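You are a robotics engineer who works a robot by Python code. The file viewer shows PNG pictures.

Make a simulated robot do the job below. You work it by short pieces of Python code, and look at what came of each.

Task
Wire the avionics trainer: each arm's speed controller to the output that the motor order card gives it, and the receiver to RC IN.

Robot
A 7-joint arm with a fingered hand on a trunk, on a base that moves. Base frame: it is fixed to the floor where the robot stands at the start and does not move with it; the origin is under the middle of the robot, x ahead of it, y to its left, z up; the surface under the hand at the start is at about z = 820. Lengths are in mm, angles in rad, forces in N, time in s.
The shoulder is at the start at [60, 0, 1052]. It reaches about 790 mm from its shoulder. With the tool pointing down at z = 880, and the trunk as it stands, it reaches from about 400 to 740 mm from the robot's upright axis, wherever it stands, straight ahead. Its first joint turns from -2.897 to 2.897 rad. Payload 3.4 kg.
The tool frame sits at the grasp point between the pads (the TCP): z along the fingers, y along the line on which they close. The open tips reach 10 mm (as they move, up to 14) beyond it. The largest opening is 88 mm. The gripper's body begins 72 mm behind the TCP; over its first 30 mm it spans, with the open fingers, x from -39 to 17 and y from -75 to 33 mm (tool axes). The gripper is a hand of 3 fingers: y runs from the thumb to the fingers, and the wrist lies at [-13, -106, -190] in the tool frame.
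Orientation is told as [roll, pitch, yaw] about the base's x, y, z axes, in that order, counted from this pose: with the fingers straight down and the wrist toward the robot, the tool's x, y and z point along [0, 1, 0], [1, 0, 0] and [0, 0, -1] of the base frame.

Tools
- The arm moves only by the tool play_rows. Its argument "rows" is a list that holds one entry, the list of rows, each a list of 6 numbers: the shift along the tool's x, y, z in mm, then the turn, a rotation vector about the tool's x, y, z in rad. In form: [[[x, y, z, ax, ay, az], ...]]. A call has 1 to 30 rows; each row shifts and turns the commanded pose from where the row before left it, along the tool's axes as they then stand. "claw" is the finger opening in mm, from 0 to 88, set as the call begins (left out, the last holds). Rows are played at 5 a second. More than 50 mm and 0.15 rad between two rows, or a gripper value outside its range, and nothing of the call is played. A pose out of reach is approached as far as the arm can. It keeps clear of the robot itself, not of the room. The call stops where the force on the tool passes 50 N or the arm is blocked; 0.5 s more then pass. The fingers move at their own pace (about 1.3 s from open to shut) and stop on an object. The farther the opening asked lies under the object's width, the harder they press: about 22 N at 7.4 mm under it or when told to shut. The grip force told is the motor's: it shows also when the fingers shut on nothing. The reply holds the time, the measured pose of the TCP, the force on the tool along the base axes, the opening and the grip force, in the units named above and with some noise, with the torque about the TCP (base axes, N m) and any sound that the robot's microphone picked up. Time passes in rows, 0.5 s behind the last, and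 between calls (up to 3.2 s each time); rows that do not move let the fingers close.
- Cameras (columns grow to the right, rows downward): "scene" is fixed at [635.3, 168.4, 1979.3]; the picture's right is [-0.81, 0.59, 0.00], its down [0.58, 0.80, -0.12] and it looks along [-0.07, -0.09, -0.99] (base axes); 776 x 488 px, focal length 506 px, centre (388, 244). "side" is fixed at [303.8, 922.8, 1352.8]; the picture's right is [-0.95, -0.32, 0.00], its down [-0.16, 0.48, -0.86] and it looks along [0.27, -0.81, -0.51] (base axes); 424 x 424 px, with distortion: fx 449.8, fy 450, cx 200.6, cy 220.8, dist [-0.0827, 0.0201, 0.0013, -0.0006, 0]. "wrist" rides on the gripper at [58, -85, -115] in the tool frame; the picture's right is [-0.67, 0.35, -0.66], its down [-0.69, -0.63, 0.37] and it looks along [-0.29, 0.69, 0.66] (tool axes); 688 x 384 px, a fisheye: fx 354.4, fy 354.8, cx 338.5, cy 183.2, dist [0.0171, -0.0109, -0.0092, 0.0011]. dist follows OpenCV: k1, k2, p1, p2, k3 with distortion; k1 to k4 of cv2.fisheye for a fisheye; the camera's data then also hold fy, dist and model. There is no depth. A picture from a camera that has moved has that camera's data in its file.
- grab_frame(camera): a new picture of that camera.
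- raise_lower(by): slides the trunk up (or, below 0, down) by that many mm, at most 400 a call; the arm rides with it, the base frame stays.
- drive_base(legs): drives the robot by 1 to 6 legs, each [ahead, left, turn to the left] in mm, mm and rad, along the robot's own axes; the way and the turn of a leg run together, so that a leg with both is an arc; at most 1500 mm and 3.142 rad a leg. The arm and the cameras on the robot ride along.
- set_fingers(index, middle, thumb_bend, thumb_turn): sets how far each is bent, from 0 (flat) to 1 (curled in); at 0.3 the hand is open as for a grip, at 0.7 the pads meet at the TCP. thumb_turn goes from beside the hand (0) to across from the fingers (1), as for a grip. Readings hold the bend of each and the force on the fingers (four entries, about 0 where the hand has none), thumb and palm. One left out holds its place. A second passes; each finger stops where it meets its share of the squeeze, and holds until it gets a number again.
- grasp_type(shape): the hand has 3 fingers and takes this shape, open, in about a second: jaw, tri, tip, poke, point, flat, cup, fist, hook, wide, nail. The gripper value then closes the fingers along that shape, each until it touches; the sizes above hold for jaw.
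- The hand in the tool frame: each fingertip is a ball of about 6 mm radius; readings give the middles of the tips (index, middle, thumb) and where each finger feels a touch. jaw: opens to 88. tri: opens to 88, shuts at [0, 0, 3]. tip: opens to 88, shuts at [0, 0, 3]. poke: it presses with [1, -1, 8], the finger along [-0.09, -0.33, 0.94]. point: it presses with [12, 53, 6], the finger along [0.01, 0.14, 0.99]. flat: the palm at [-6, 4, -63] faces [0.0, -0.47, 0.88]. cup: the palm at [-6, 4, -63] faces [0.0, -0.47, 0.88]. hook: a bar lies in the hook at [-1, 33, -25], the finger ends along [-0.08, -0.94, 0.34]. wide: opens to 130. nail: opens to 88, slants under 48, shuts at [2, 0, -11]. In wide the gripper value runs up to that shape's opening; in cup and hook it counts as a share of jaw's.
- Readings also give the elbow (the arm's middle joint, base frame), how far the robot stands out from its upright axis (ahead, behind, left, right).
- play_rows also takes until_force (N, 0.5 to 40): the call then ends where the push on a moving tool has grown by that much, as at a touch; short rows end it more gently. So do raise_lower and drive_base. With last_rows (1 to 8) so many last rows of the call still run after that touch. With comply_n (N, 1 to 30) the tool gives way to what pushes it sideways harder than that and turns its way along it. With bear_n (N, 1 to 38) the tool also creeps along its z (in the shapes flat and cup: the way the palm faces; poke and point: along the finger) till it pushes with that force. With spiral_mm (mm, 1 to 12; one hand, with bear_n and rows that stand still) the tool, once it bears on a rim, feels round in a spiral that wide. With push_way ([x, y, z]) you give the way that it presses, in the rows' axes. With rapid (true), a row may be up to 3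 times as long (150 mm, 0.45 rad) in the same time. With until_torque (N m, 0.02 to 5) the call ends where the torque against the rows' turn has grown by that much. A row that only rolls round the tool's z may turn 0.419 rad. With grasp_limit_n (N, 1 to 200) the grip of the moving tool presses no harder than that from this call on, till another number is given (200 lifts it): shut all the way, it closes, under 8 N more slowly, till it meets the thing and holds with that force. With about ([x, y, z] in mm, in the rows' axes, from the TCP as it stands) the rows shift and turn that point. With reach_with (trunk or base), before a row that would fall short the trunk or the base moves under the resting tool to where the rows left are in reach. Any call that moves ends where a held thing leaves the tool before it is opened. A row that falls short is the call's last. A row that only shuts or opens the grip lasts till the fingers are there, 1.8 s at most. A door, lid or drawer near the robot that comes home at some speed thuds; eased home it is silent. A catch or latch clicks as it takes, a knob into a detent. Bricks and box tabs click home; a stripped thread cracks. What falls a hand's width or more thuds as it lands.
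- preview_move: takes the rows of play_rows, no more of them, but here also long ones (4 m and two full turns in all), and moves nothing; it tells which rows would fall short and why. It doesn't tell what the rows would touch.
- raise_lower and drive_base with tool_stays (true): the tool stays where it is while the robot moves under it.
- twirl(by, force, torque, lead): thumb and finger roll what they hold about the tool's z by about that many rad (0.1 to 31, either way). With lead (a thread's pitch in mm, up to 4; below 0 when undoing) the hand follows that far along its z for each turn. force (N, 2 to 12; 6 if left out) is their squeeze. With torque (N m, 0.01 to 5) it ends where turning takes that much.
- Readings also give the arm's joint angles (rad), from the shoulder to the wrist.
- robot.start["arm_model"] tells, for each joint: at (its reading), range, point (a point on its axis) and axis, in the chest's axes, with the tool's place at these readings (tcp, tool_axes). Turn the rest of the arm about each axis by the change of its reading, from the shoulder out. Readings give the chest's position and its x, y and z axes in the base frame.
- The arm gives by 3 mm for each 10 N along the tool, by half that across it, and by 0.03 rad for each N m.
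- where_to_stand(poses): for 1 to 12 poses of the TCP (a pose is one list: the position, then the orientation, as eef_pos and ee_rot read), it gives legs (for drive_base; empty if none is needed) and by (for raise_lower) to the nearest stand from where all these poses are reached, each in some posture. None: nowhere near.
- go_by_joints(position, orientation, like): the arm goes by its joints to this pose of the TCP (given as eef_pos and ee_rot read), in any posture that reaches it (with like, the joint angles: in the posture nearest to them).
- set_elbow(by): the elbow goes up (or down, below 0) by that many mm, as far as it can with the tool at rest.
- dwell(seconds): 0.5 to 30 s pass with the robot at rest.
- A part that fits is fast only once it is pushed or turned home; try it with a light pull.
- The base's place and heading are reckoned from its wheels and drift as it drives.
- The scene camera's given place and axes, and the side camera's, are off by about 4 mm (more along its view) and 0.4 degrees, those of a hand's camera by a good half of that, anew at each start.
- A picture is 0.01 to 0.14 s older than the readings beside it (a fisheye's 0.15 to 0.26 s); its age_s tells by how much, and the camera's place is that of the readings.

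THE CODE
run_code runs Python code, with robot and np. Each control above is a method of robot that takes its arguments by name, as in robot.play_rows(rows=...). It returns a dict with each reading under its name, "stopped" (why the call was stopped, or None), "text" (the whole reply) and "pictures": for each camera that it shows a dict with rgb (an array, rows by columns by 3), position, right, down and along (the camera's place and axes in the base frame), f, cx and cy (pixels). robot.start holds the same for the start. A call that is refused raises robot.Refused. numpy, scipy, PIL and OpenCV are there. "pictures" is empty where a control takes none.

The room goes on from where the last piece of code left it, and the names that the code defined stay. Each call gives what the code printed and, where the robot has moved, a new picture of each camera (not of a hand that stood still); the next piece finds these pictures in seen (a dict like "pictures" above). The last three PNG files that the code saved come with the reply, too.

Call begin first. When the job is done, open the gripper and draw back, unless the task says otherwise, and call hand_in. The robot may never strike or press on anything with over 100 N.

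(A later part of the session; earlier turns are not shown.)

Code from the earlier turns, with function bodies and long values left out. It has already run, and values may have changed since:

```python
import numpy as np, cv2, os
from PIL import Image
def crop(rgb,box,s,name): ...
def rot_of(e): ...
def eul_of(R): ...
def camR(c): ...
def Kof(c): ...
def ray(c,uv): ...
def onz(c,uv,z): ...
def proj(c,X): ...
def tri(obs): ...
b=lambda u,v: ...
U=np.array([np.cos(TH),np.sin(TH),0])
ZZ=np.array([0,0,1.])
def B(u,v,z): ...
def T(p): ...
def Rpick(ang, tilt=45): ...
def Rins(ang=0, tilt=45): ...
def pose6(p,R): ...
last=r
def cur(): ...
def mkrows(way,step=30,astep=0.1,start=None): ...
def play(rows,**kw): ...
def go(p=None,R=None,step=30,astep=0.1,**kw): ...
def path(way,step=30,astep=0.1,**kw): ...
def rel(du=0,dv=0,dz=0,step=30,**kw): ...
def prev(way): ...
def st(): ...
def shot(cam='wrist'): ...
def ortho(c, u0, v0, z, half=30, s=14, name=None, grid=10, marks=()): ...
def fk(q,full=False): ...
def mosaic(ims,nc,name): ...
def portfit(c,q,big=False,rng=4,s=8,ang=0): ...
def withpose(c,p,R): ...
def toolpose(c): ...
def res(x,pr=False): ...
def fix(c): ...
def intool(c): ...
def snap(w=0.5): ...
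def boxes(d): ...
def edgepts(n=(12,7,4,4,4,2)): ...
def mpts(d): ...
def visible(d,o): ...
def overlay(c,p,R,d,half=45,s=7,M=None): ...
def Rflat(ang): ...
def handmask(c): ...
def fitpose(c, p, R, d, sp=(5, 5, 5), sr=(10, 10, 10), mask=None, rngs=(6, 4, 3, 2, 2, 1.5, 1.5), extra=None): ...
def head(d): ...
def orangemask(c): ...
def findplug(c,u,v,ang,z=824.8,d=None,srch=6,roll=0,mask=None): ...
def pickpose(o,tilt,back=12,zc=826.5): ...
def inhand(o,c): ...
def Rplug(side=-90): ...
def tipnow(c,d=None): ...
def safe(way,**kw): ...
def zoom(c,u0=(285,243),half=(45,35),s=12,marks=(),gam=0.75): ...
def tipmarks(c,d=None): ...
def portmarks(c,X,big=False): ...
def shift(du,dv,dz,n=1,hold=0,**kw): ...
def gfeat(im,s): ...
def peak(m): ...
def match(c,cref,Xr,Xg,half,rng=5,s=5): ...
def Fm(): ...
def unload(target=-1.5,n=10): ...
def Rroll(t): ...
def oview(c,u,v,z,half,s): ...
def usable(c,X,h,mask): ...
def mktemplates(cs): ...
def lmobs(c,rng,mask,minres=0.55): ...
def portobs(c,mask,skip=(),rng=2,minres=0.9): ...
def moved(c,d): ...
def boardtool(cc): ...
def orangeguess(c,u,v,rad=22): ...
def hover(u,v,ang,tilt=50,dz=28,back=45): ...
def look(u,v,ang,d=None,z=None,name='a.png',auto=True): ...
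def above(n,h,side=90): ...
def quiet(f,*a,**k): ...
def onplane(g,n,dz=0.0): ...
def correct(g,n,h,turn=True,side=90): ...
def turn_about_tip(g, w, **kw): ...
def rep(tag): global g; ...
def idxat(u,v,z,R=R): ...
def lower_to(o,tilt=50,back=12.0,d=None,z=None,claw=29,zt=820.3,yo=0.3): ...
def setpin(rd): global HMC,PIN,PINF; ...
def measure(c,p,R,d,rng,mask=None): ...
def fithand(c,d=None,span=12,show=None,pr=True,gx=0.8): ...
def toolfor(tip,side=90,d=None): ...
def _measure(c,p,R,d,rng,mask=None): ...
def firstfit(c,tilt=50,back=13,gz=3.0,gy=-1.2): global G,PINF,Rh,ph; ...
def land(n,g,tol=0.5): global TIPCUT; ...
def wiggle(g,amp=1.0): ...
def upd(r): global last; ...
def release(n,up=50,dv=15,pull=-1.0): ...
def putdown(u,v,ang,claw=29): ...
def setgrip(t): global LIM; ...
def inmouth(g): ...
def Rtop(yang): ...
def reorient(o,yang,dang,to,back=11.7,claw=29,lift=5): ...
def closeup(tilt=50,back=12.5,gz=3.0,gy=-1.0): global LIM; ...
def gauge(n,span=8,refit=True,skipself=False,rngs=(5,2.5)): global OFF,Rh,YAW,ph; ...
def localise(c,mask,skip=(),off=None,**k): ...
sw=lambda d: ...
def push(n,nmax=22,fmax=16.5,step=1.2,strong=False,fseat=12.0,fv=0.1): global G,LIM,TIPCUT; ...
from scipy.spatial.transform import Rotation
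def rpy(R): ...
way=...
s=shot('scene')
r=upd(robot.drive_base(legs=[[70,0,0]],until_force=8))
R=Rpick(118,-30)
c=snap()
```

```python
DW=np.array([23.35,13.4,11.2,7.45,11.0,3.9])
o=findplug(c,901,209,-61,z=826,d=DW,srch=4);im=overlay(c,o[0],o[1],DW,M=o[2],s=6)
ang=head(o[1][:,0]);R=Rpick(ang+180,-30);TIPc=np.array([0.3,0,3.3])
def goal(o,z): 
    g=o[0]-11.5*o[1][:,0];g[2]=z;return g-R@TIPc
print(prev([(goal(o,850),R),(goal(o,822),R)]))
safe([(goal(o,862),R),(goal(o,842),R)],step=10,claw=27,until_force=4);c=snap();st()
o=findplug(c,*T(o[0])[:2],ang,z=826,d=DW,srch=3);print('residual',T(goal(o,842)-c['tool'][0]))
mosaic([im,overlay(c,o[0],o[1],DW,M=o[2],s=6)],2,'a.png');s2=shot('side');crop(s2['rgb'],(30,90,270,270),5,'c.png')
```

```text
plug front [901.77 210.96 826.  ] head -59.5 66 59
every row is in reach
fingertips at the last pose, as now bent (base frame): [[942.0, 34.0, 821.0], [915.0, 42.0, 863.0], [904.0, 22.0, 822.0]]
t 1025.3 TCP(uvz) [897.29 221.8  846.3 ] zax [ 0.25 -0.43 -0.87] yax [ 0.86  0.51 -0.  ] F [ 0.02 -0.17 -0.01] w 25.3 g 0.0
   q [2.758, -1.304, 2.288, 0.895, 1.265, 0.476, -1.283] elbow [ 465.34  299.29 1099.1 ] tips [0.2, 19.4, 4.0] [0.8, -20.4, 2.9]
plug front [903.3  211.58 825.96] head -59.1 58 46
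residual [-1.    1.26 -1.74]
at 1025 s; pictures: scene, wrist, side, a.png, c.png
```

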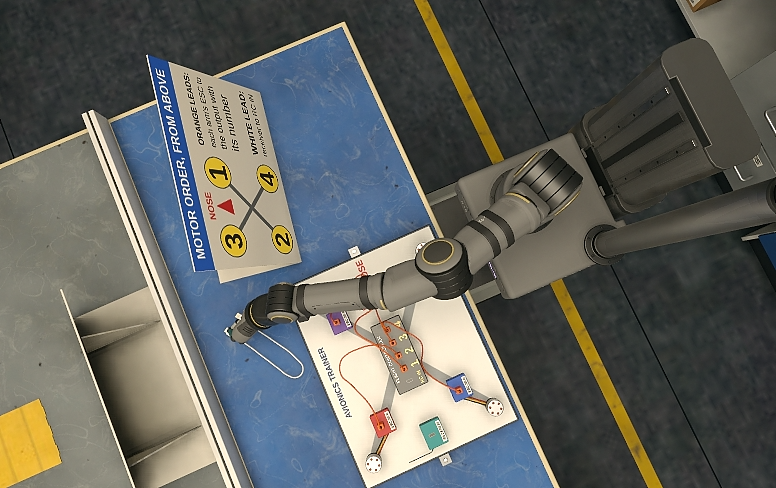

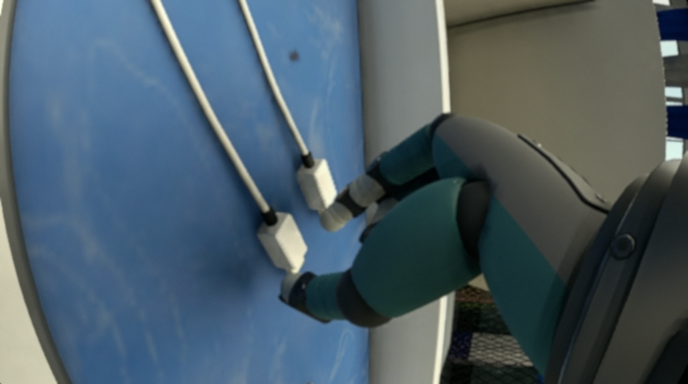

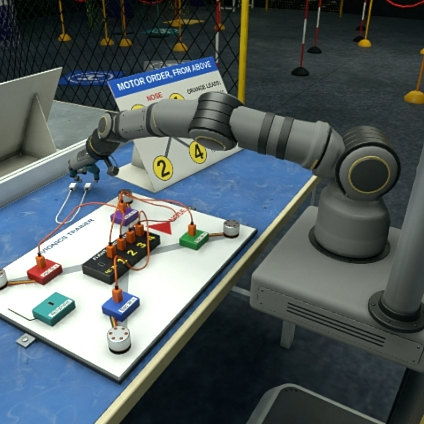

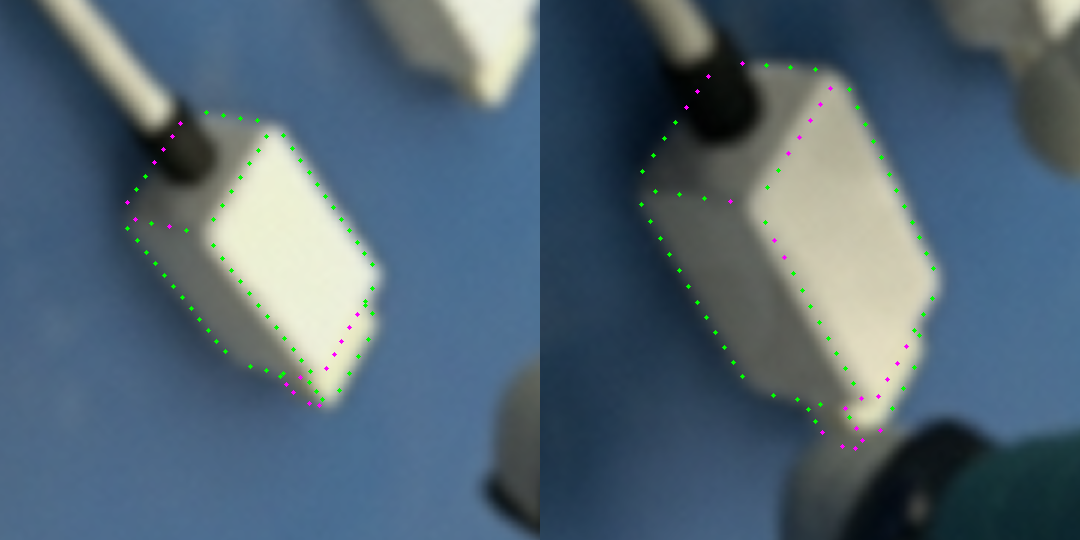

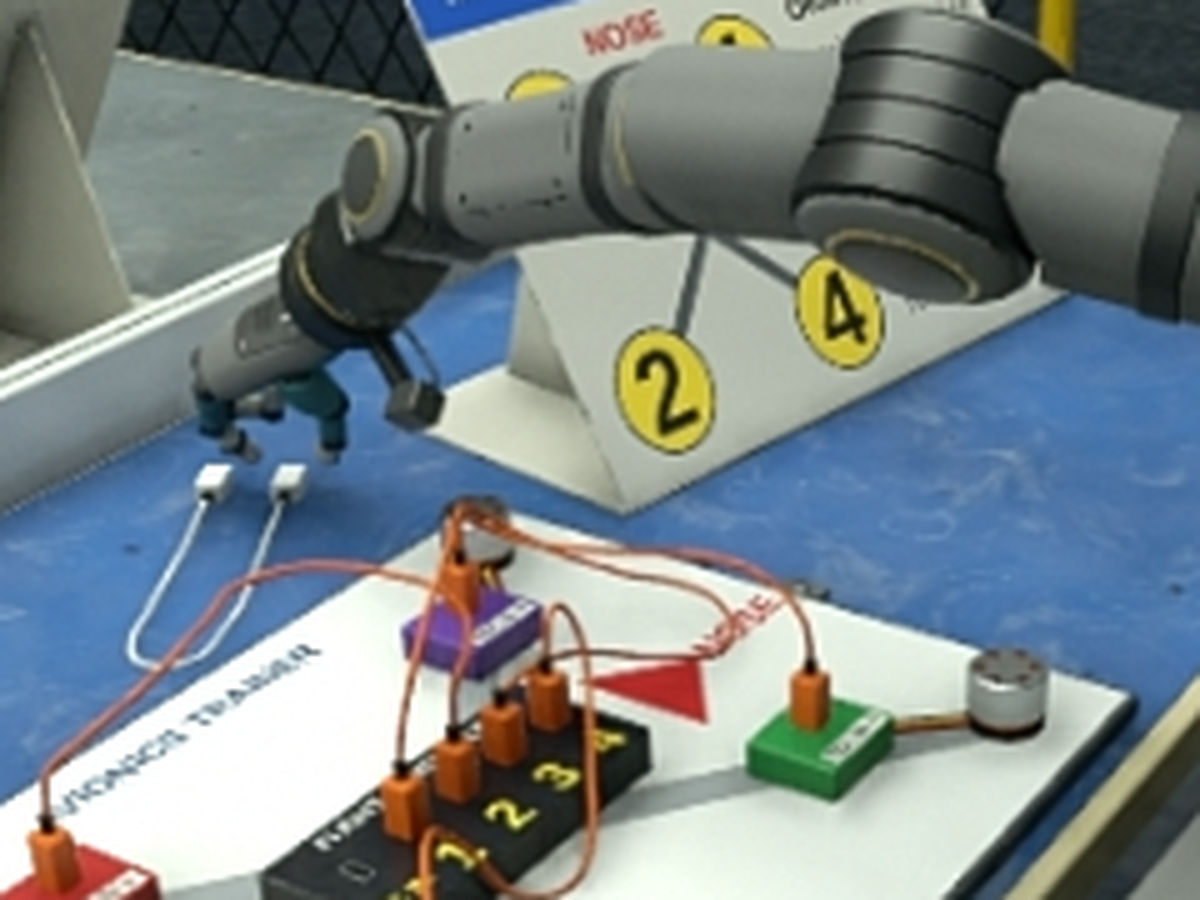

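```python
shift(-1.5,1,0);r=shift(0,0,-22,n=16,until_force=2.5);st();print(last.get('touch'),last['finger forces']);c1=snap(0)
shift(0,0,0.8);LIM=10;r=play([[0]*6]*8,claw=0,grasp_limit_n=10)
if r['stopped']: play([[0]*6]*6,claw=0)
setgrip(10);shift(0,0,12,n=4);setgrip(10);c2=snap();st();print(last.get('touch'))
mosaic([zoom(k,u0=(310,245),half=(55,50),s=6,gam=0.8) for k in(c1,c2)],2,'a.png')
```

```text
STOPPED: stopped in row 13: the force on the tool changed by as much as was ask
t 1029.1 TCP(uvz) [894.34 222.71 830.1 ] zax [ 0.25 -0.43 -0.87] yax [ 0.86  0.51 -0.  ] F [0.6  0.54 0.9 ] w 28.5 g 0.2
   q [2.758, -1.323, 2.311, 0.904, 1.286, 0.445, -1.311] elbow [ 466.64  298.95 1094.4 ] tips [-0.8, 19.1, 3.4] [0.6, -20.1, 2.0]
[None, None, [3.1, -23.0, 10.3]] [0.2, 0.1, 0.0, 0.1, 0.3, 0.0]
t 1034.1 TCP(uvz) [893.56 220.6  842.9 ] zax [ 0.25 -0.43 -0.87] yax [ 0.86  0.51 -0.  ] F [-0.29 -0.1   0.06] w 9.7 g 9.8
   q [2.754, -1.302, 2.295, 0.909, 1.276, 0.468, -1.3] elbow [ 467.67  303.26 1100.  ] tips [1.3, 11.0, 3.5] [0.1, -10.3, 2.2]
[[0.4, 7.7, 2.9], None, [0.3, -5.7, 2.8]]
at 1034 s; pictures: scene, wrist, side, a.png
```

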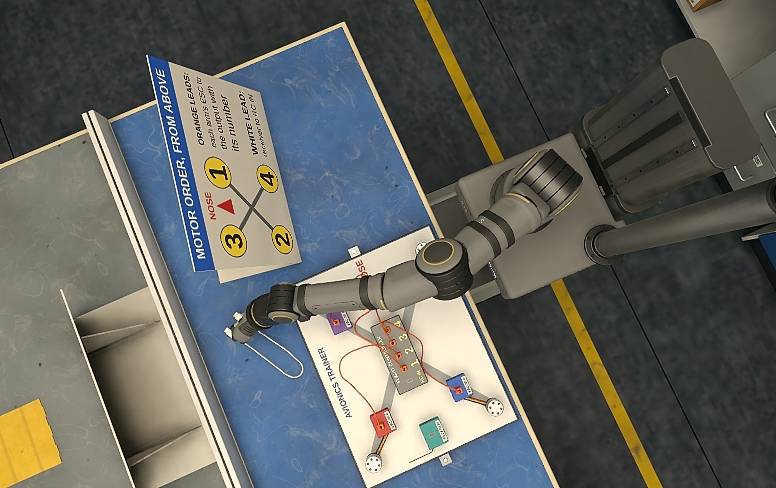

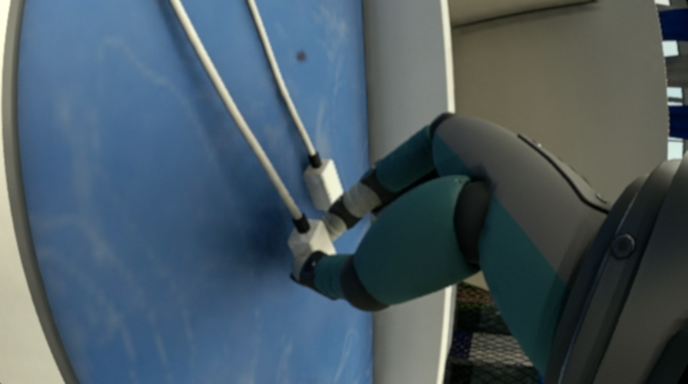

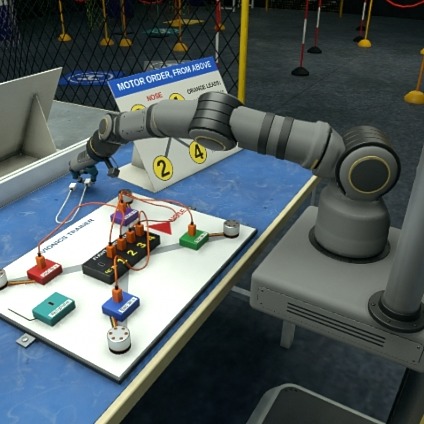

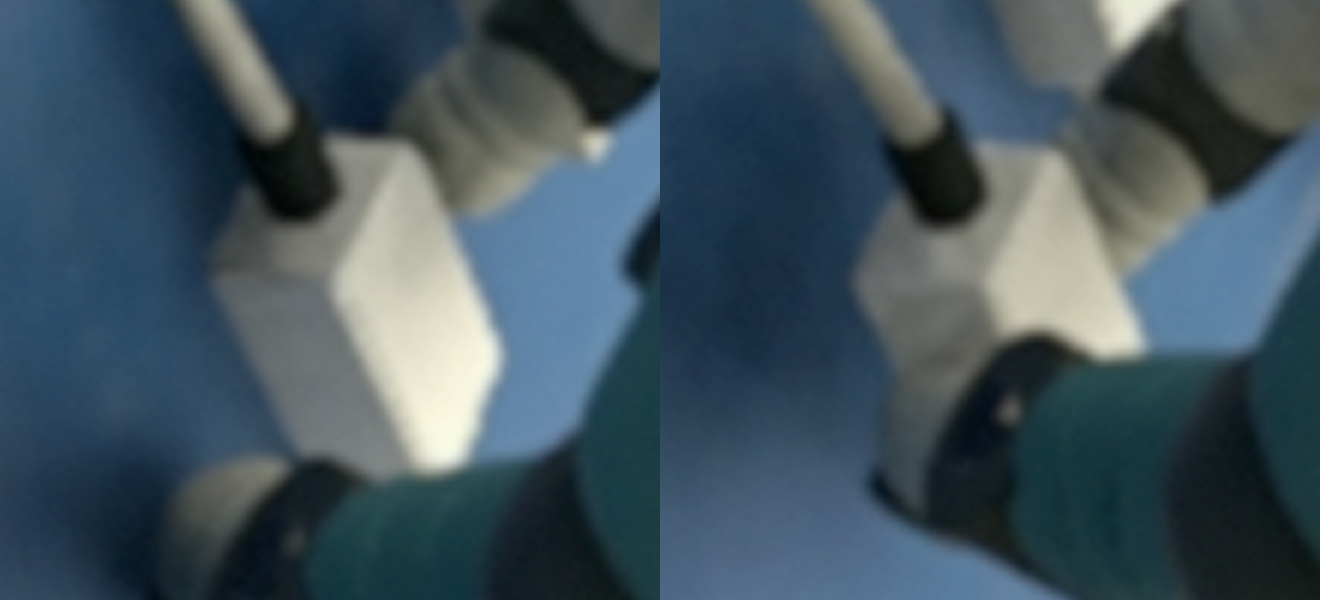

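```python
R=Rpick(120,-35)
r=safe([(B(885,235,900),None),(B(872,280,1000),R)],step=12,astep=0.05,until_force=4);st();print(last['stands out'])
s2=shot('side');s=shot('scene')
Image.fromarray(np.hstack([ortho(s2,450,-150,0,(300,300),1.2,grid=100),ortho(s2,450,150,280,(300,300),1.2,grid=100)])).save('a.png')
ortho(s,300,250,280,(300,400),1.3,'b.png',grid=100);
```

```text
t 1041.5 TCP(uvz) [875.19 281.52 999.2 ] zax [ 0.29 -0.5  -0.82] yax [0.87 0.49 0.  ] F [ 0.46  0.71 -0.4 ] w 9.6 g 10.2
   q [2.459, -1.086, 1.986, 1.018, 1.052, 0.656, -0.998] elbow [ 421.74  351.98 1163.2 ] tips [1.3, 11.0, 3.5] [0.1, -10.3, 2.2]
[740.0, 276.0, 274.0, 277.0]
at 1042 s; pictures: scene, wrist, side, a.png, b.png
```

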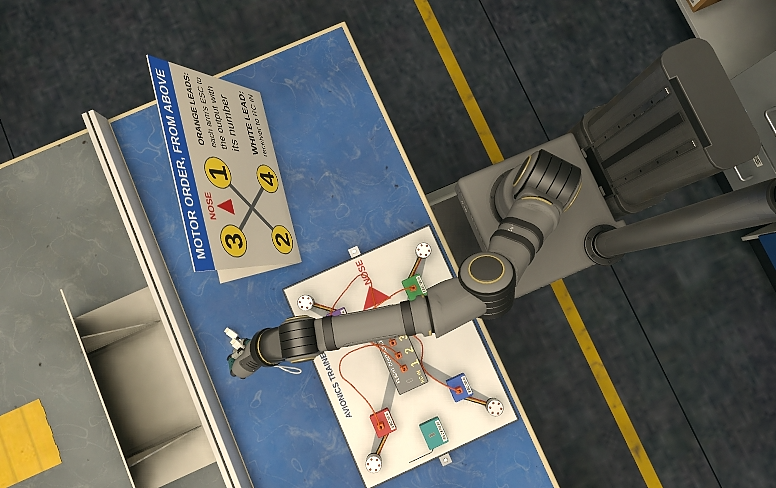

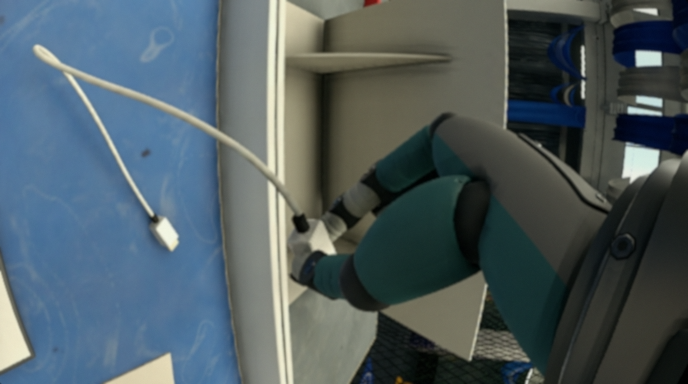

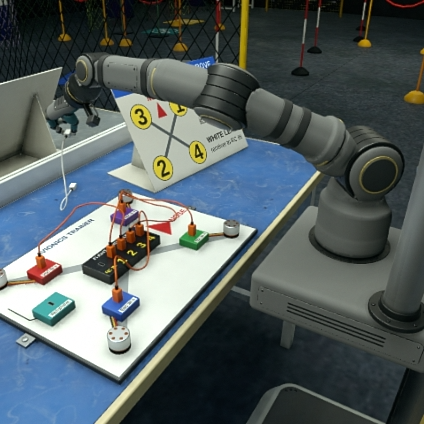

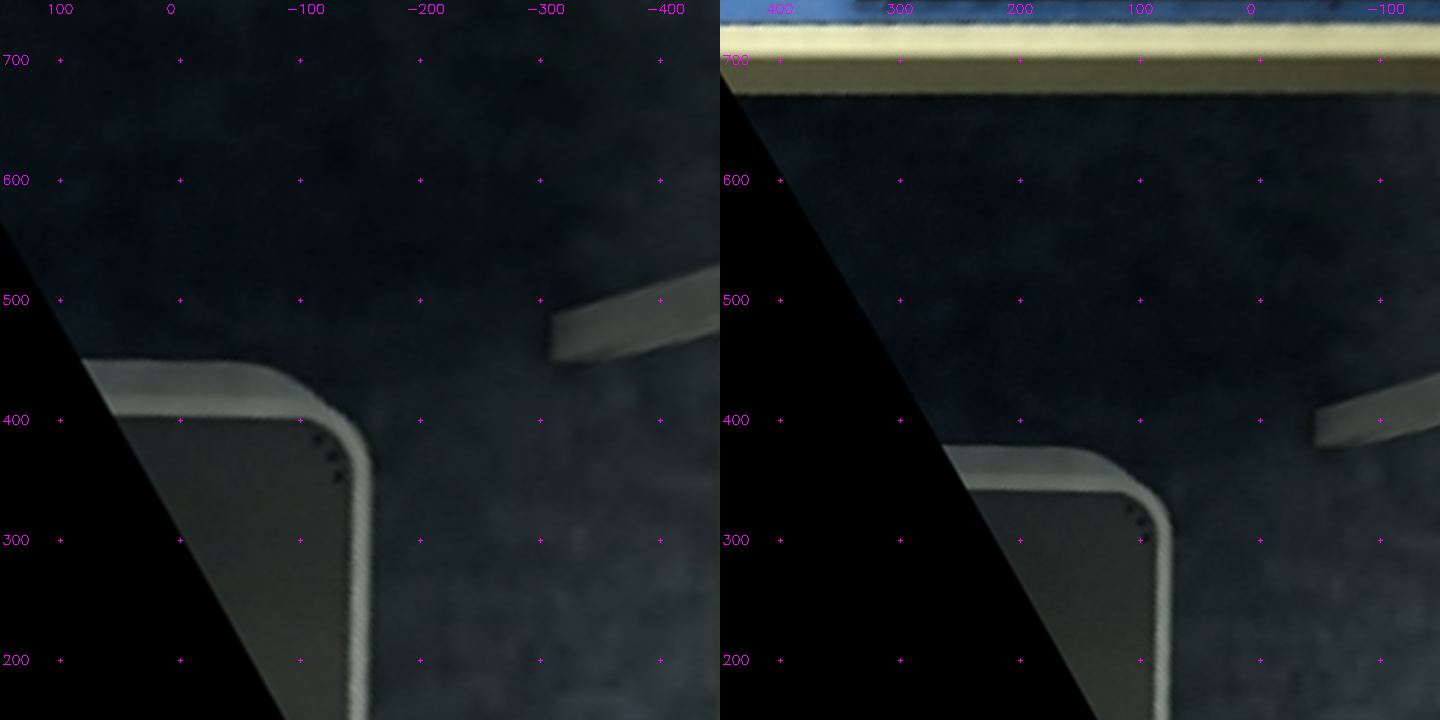

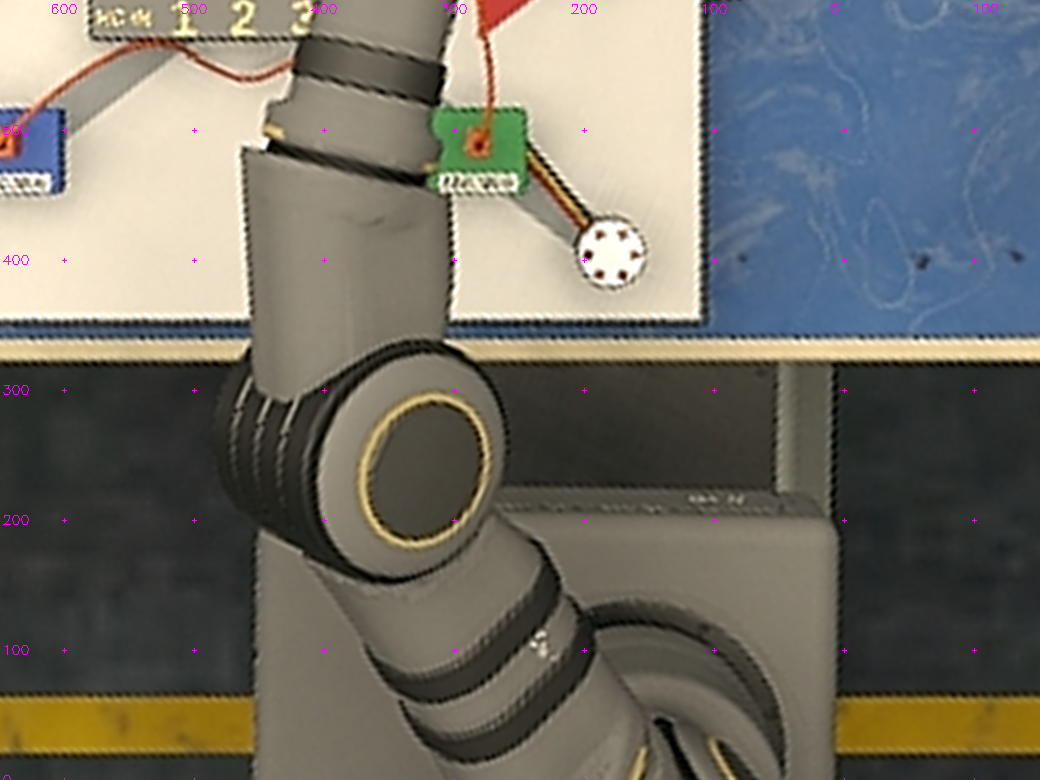

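```python
safe([(B(872,330,1020),R)],step=12,until_force=4)
r=upd(robot.raise_lower(by=200,until_force=5));print(r['stopped'],last['chest position']);upd(robot.dwell(seconds=1.5));st()
s2=shot('side');crop(s2['rgb'],(0,0,212,260),4,'a.png')
```

```text
None [203.4, 191.9, 1115.7]
t 1053.2 TCP(uvz) [ 870.51  330.   1085.8 ] zax [ 0.29 -0.5  -0.82] yax [ 0.86  0.5  -0.  ] F [-0.26 -0.07 -0.14] w 10.6 g 9.7
   q [2.4, -1.119, 1.899, 0.911, 1.005, 0.75, -0.84] elbow [ 418.66  367.88 1217.8 ] tips [-0.3, 11.4, 3.2] [-0.1, -9.6, 1.8]
at 1053 s; pictures: scene, wrist, side, a.png
```

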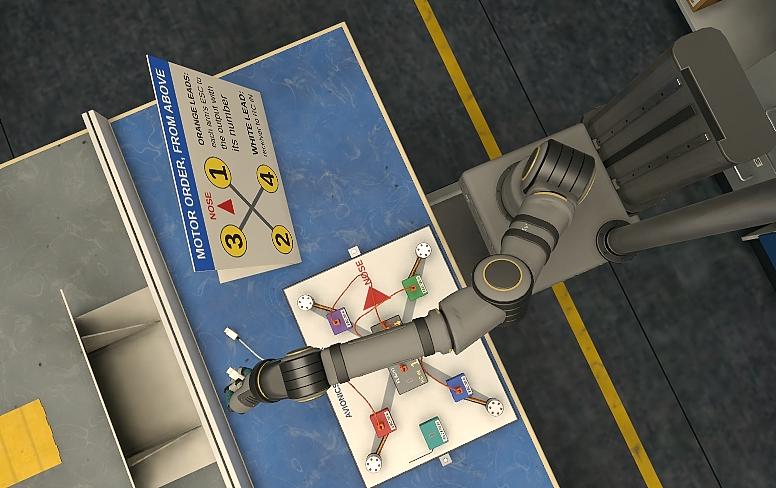

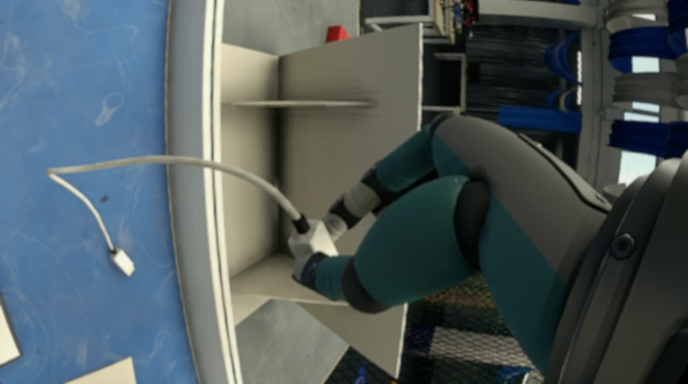

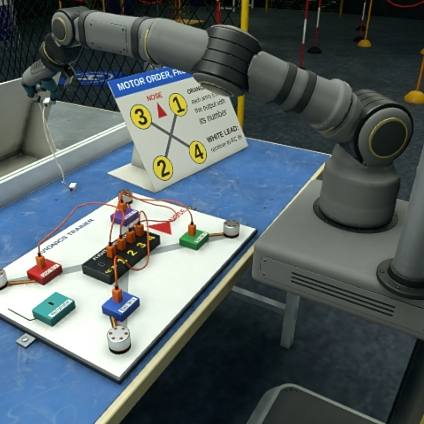

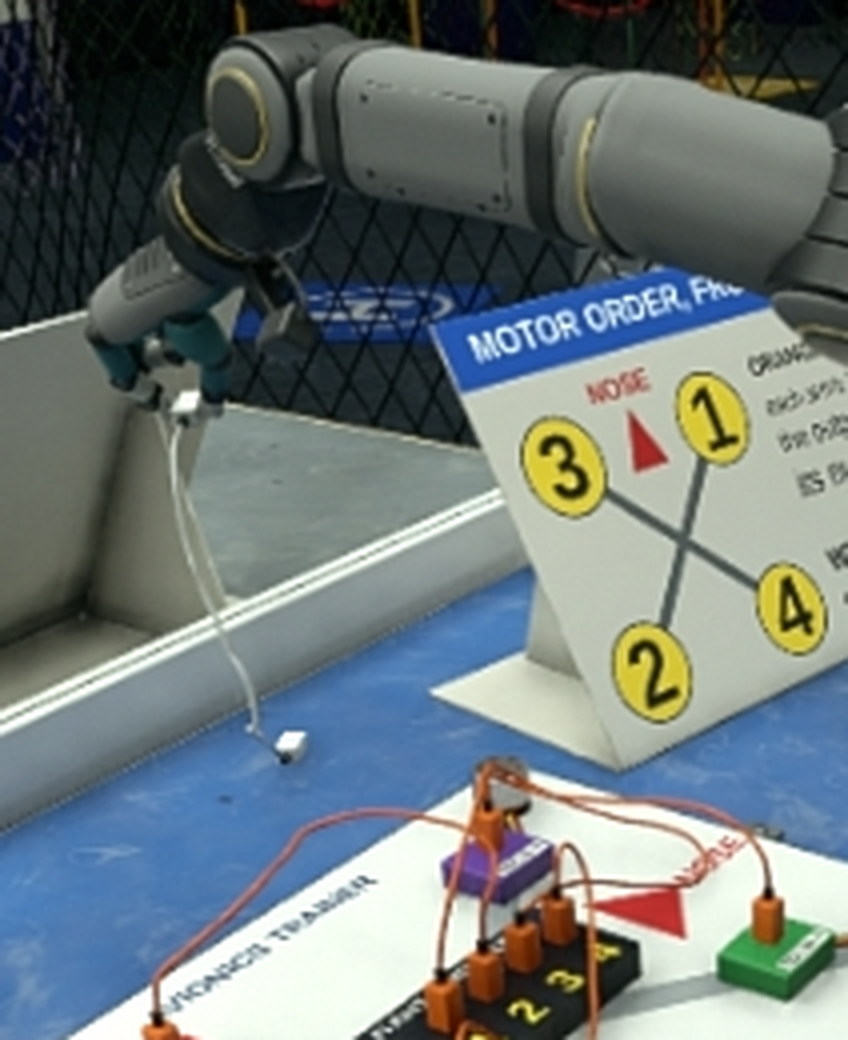

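```python
R=Rpick(150,-58)
r=safe([(B(885,420,1125),R)],step=10,astep=0.06,until_force=4);st()
r=upd(robot.drive_base(legs=[[-8,285,0]],until_force=6));print(r['stopped'],T(last['chest position']));st()
s=shot('scene');crop(s['rgb'],(200,260,520,488),4,'a.png')
```

```text
t 1057.8 TCP(uvz) [ 884.06  419.68 1126.4 ] zax [ 0.73 -0.43 -0.53] yax [ 0.5   0.86 -0.  ] F [ 0.83 -0.54  0.6 ] w 10.6 g 10.5
   q [2.316, -0.913, 2.234, 1.084, 1.141, 0.332, -1.719] elbow [ 387.93  369.63 1256.  ] tips [-0.3, 11.4, 3.2] [-0.1, -9.6, 1.8]
None [ 151.79  512.36 1114.9 ]
t 1064.0 TCP(uvz) [ 878.04  703.43 1126.9 ] zax [ 0.73 -0.42 -0.53] yax [ 0.5   0.87 -0.  ] F [-0.66  0.68  0.  ] w 10.6 g 9.7
   q [2.316, -0.915, 2.232, 1.082, 1.141, 0.333, -1.719] elbow [ 382.17  650.68 1255.7 ] tips [-0.3, 11.4, 3.2] [-0.1, -9.6, 1.8]
at 1064 s; pictures: scene, wrist, side, a.png
```

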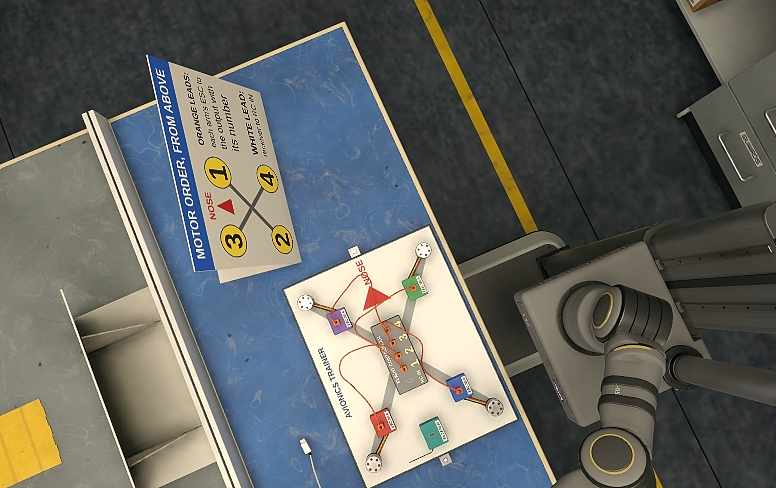

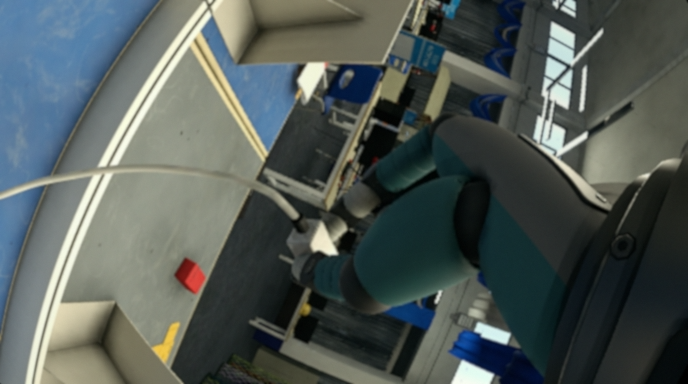

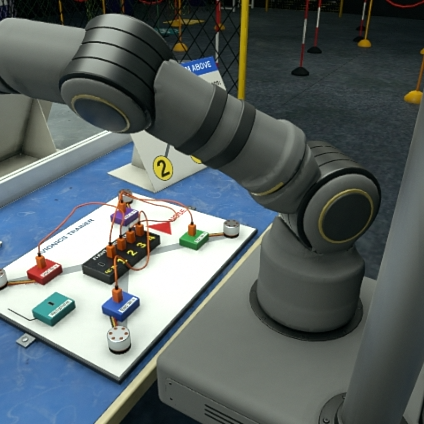

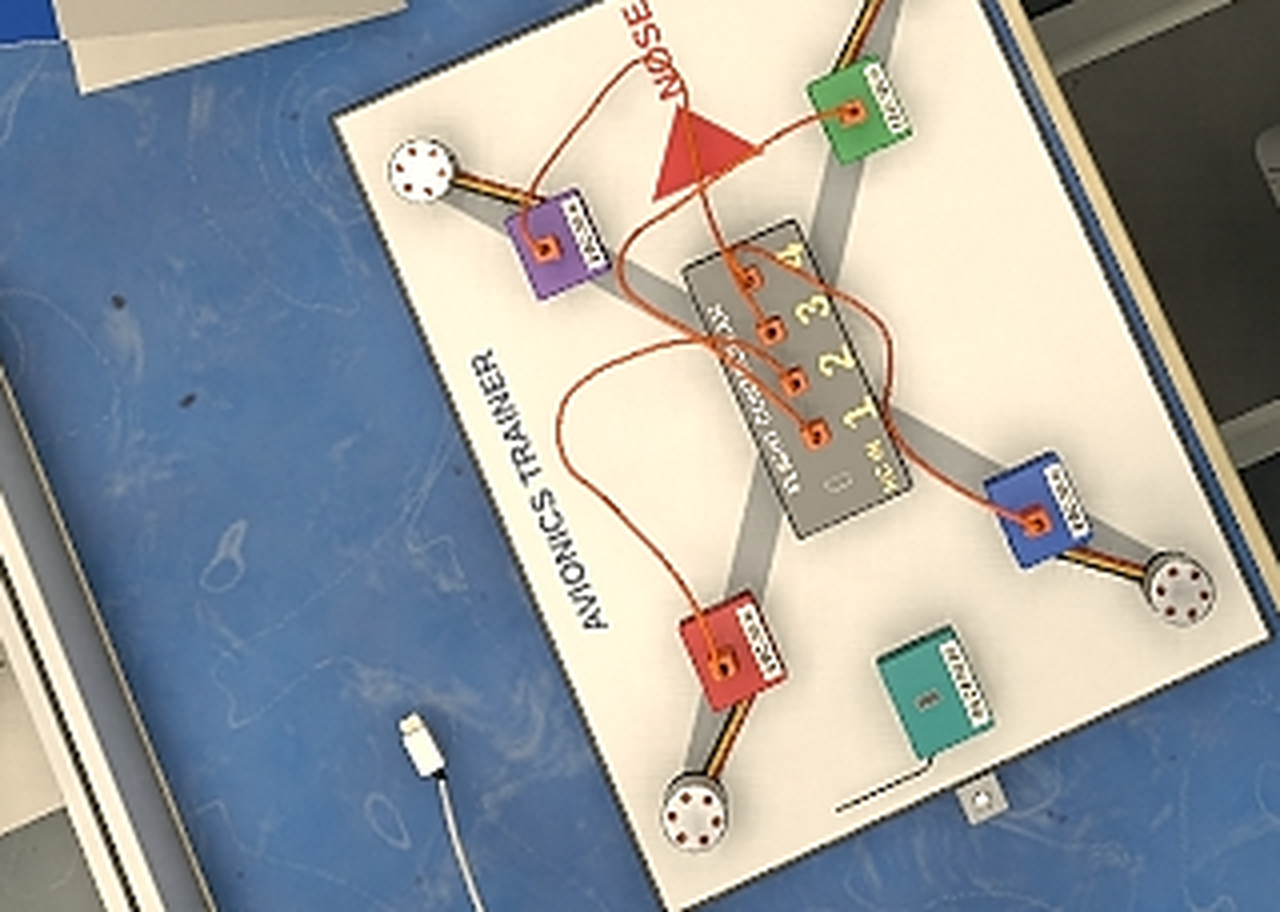

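```python
way=[(B(870,800,1150),Rpick(165,-58)),(B(840,870,1160),Rpick(172,-58)),(B(740,870,1150),Rpick(175,-45)),(B(680,840,1110),Rpick(175,-25))]
print(prev(way));r=safe(way,step=8,astep=0.05,until_force=4);print(r['stopped']);c=snap();st()
ortho(c,760,780,826,(170,170),2.5,'a.png',grid=40);
```

```text
every row is in reach
fingertips at the last pose, as now bent (base frame): [[843.0, 690.0, 1107.0], [824.0, 684.0, 1158.0], [837.0, 670.0, 1108.0]]
None
t 1080.5 TCP(uvz) [ 679.08  840.56 1109.1 ] zax [ 0.42 -0.04 -0.91] yax [0.09 1.   0.  ] F [-0.54 -0.06 -0.17] w 10.4 g 10.3
   q [1.92, -0.651, 2.115, 1.396, 1.211, 0.913, -1.716] elbow [ 299.15  660.33 1312.  ] tips [-0.3, 11.4, 3.2] [0.8, -9.3, 1.5]
at 1081 s; pictures: scene, wrist, side, a.png
```

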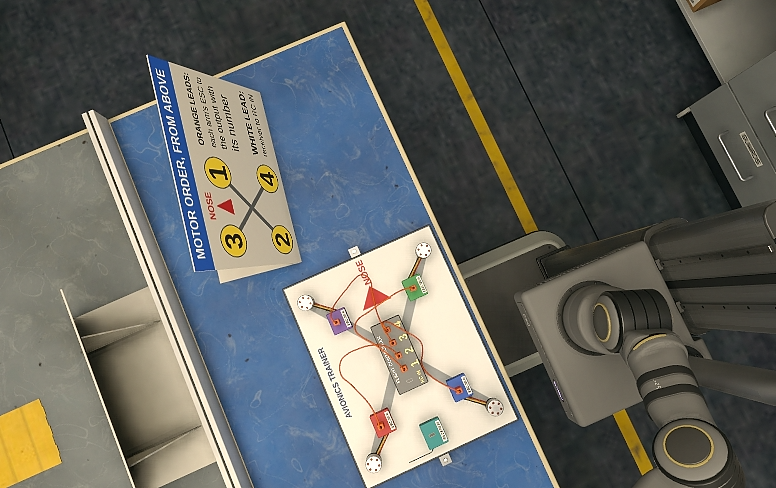

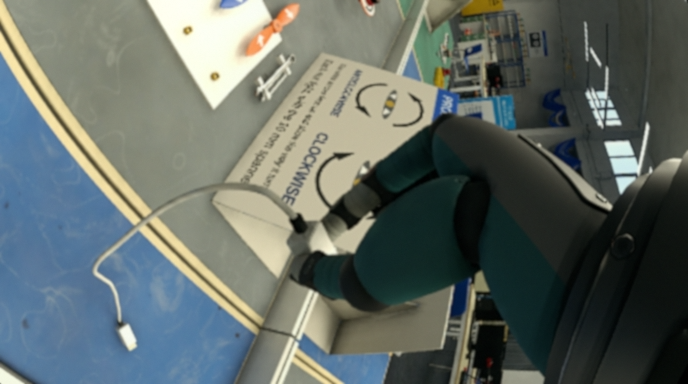

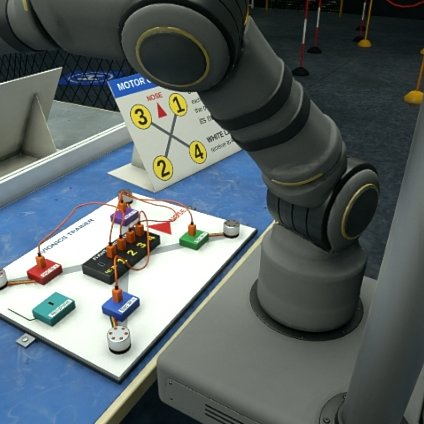

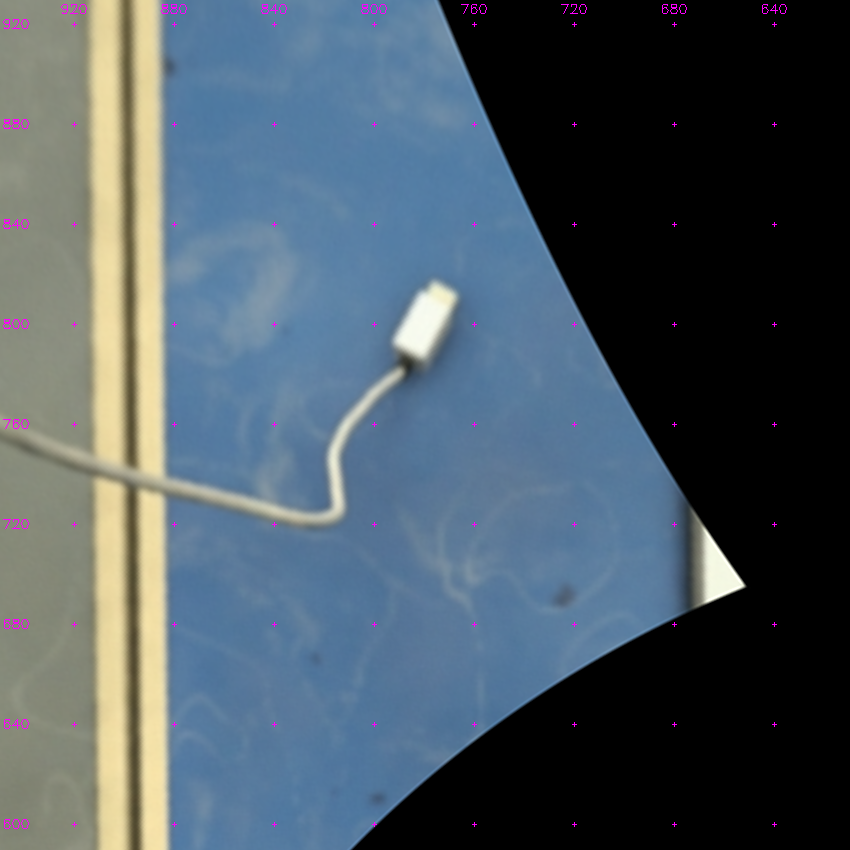

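```python
def revR(t):
    t=np.radians(t);a=np.array([-np.cos(t),0,np.sin(t)]);up=np.array([-np.sin(t),0,-np.cos(t)]);return np.array([a,np.cross(up,a),up]).T
DD=np.array([22.83,12.86,11.47,7.67,10.8,3.82])
Rh=revR(30);G=np.array([-11.5,1.0,2.5]);PINF=None;sh=[]
p1,R1=fithand(c,span=20,show=sh,gx=3);mosaic(sh,1,'b.png')
way=[(B(600,860,1090),Rpick(180,-28)),(B(600,800,1000),Rpick(185,-30)),(B(650,755,910),Rpick(190,-30))]
print(prev(way));r=safe(way,step=8,astep=0.05,until_force=4);print(r['stopped']);c=snap();st()
ortho(c,680,780,826,(170,170),2.5,'a.png',grid=40);
```

```text
in hand [-8.73 -2.28  8.44] pivot 155.6 width [0.   1.   0.02] n 28 28 g [-12.23   1.6    3.13] pin [0.31 0.76 2.61]
every row is in reach
fingertips at the last pose, as now bent (base frame): [[794.0, 614.0, 908.0], [774.0, 603.0, 958.0], [792.0, 593.0, 909.0]]
None
t 1094.2 TCP(uvz) [648.54 754.32 910.9 ] zax [ 0.49  0.09 -0.87] yax [-0.17  0.98 -0.  ] F [ 0.    0.03 -0.09] w 10.4 g 9.8
   q [1.988, -0.955, 2.129, 1.883, 1.953, 1.122, -2.796] elbow [ 327.69  704.01 1252.2 ] tips [-0.3, 11.4, 3.2] [0.8, -9.3, 1.5]
at 1094 s; pictures: scene, wrist, side, b.png, a.png
```

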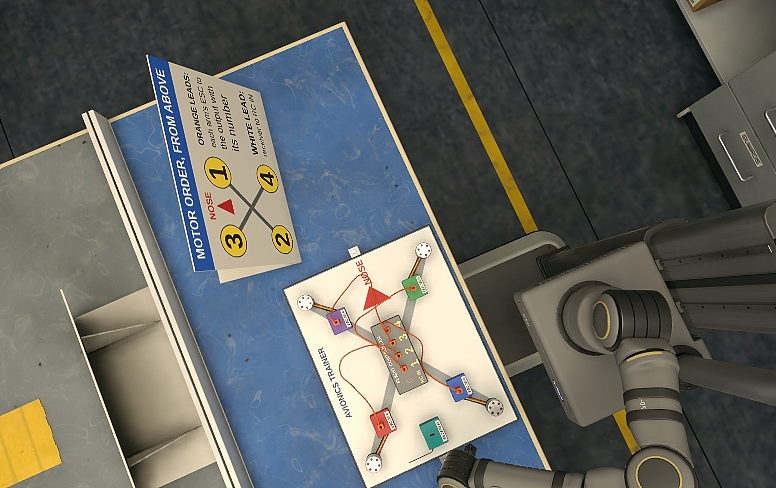

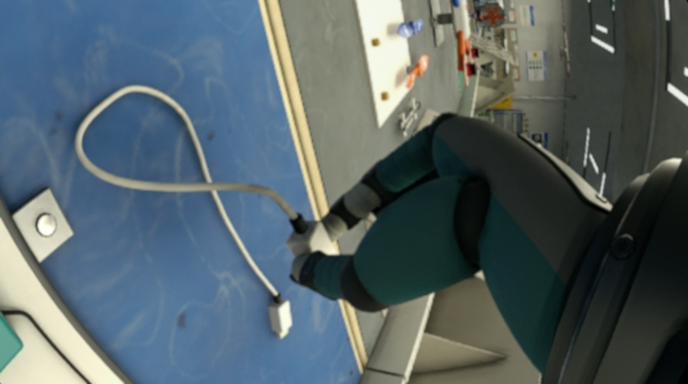

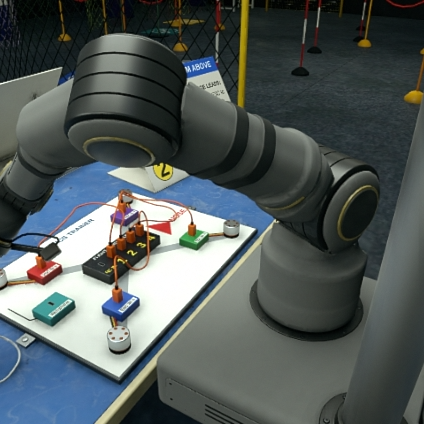

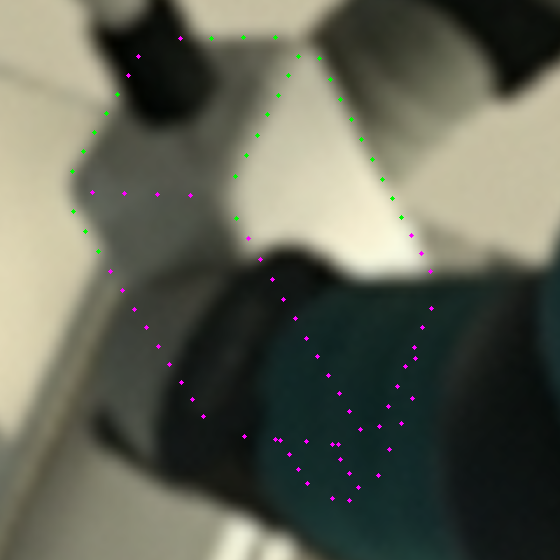

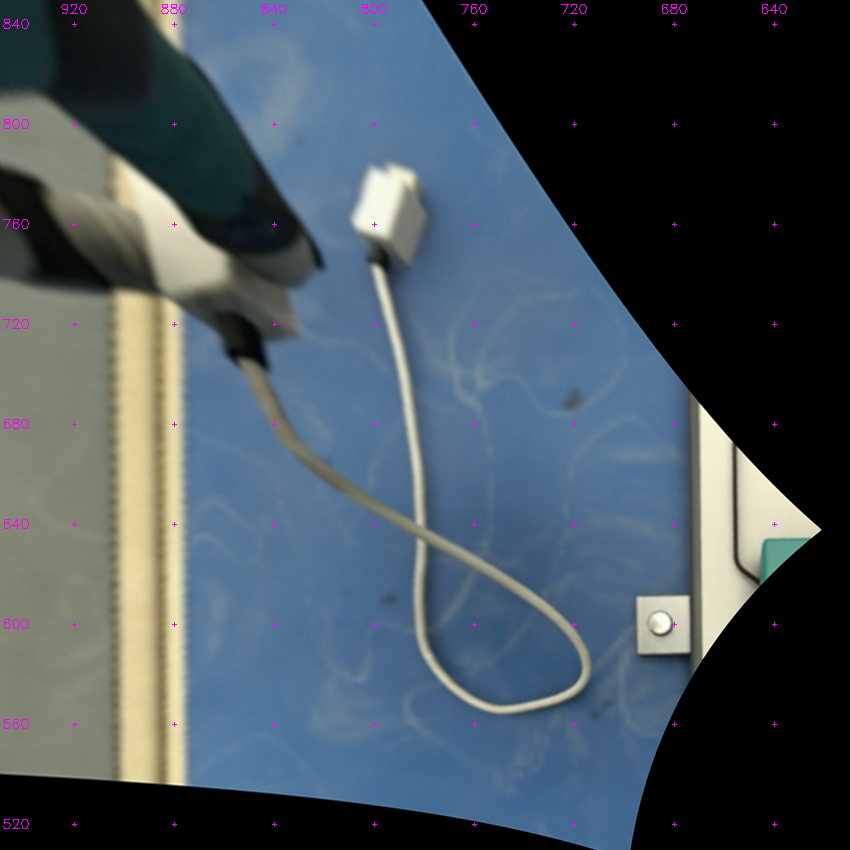

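```python
p1,R1=fithand(c,span=12,gx=3);tl=180-np.degrees(np.arctan2(R1[2,0],R1[0,0]));print(tl)
R=Rpick(185,-tl)
way=[(B(675,742,865),R),(B(685,738,840),R)];print(prev(way+[(B(685,738,825),R)]))
safe(way,step=8,astep=0.05,until_force=4);r=quiet(shift,0,0,-15,n=15,until_force=1.5);st();c1=snap(0)
play([[0]*6]*5,claw=28);c2=snap();shift(0,0,40,n=4);c=snap();st()
mosaic([zoom(k,u0=(310,245),half=(55,50),s=5,gam=0.8) for k in(c1,c2)],2,'b.png');ortho(c,690,770,826,(130,110),3.5,'a.png',grid=20);
```

```text
in hand [-9.31 -1.37  7.74] pivot 157.9 width [ 0.03  1.   -0.  ] n 26 21 g [-12.29   1.28   2.73] pin [0.28 0.93 2.63]
22.067693433155
every row is in reach
fingertips at the last pose, as now bent (base frame): [[827.0, 591.0, 822.0], [812.0, 580.0, 874.0], [823.0, 570.0, 823.0]]
t 1100.7 TCP(uvz) [685.86 738.43 830.6 ] zax [ 0.37  0.04 -0.93] yax [-0.09  1.    0.01] F [-0.24  0.15  0.  ] w 11.4 g 9.9
   q [2.213, -1.216, 2.248, 1.587, 1.983, 1.133, -2.634] elbow [ 385.61  698.44 1182.5 ] tips [-0.3, 11.4, 3.2] [0.7, -11.4, 2.0]
t 1105.3 TCP(uvz) [685.3  740.57 871.1 ] zax [ 0.37  0.04 -0.93] yax [-0.09  1.    0.01] F [-0.31 -0.13 -0.3 ] w 27.3 g 0.1
   q [2.171, -1.134, 2.183, 1.623, 1.911, 1.161, -2.571] elbow [ 373.82  694.29 1207.7 ] tips [0.7, 21.0, 3.6] [0.3, -20.9, 3.0]
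at 1105 s; pictures: scene, wrist, side, b.png, a.png
```

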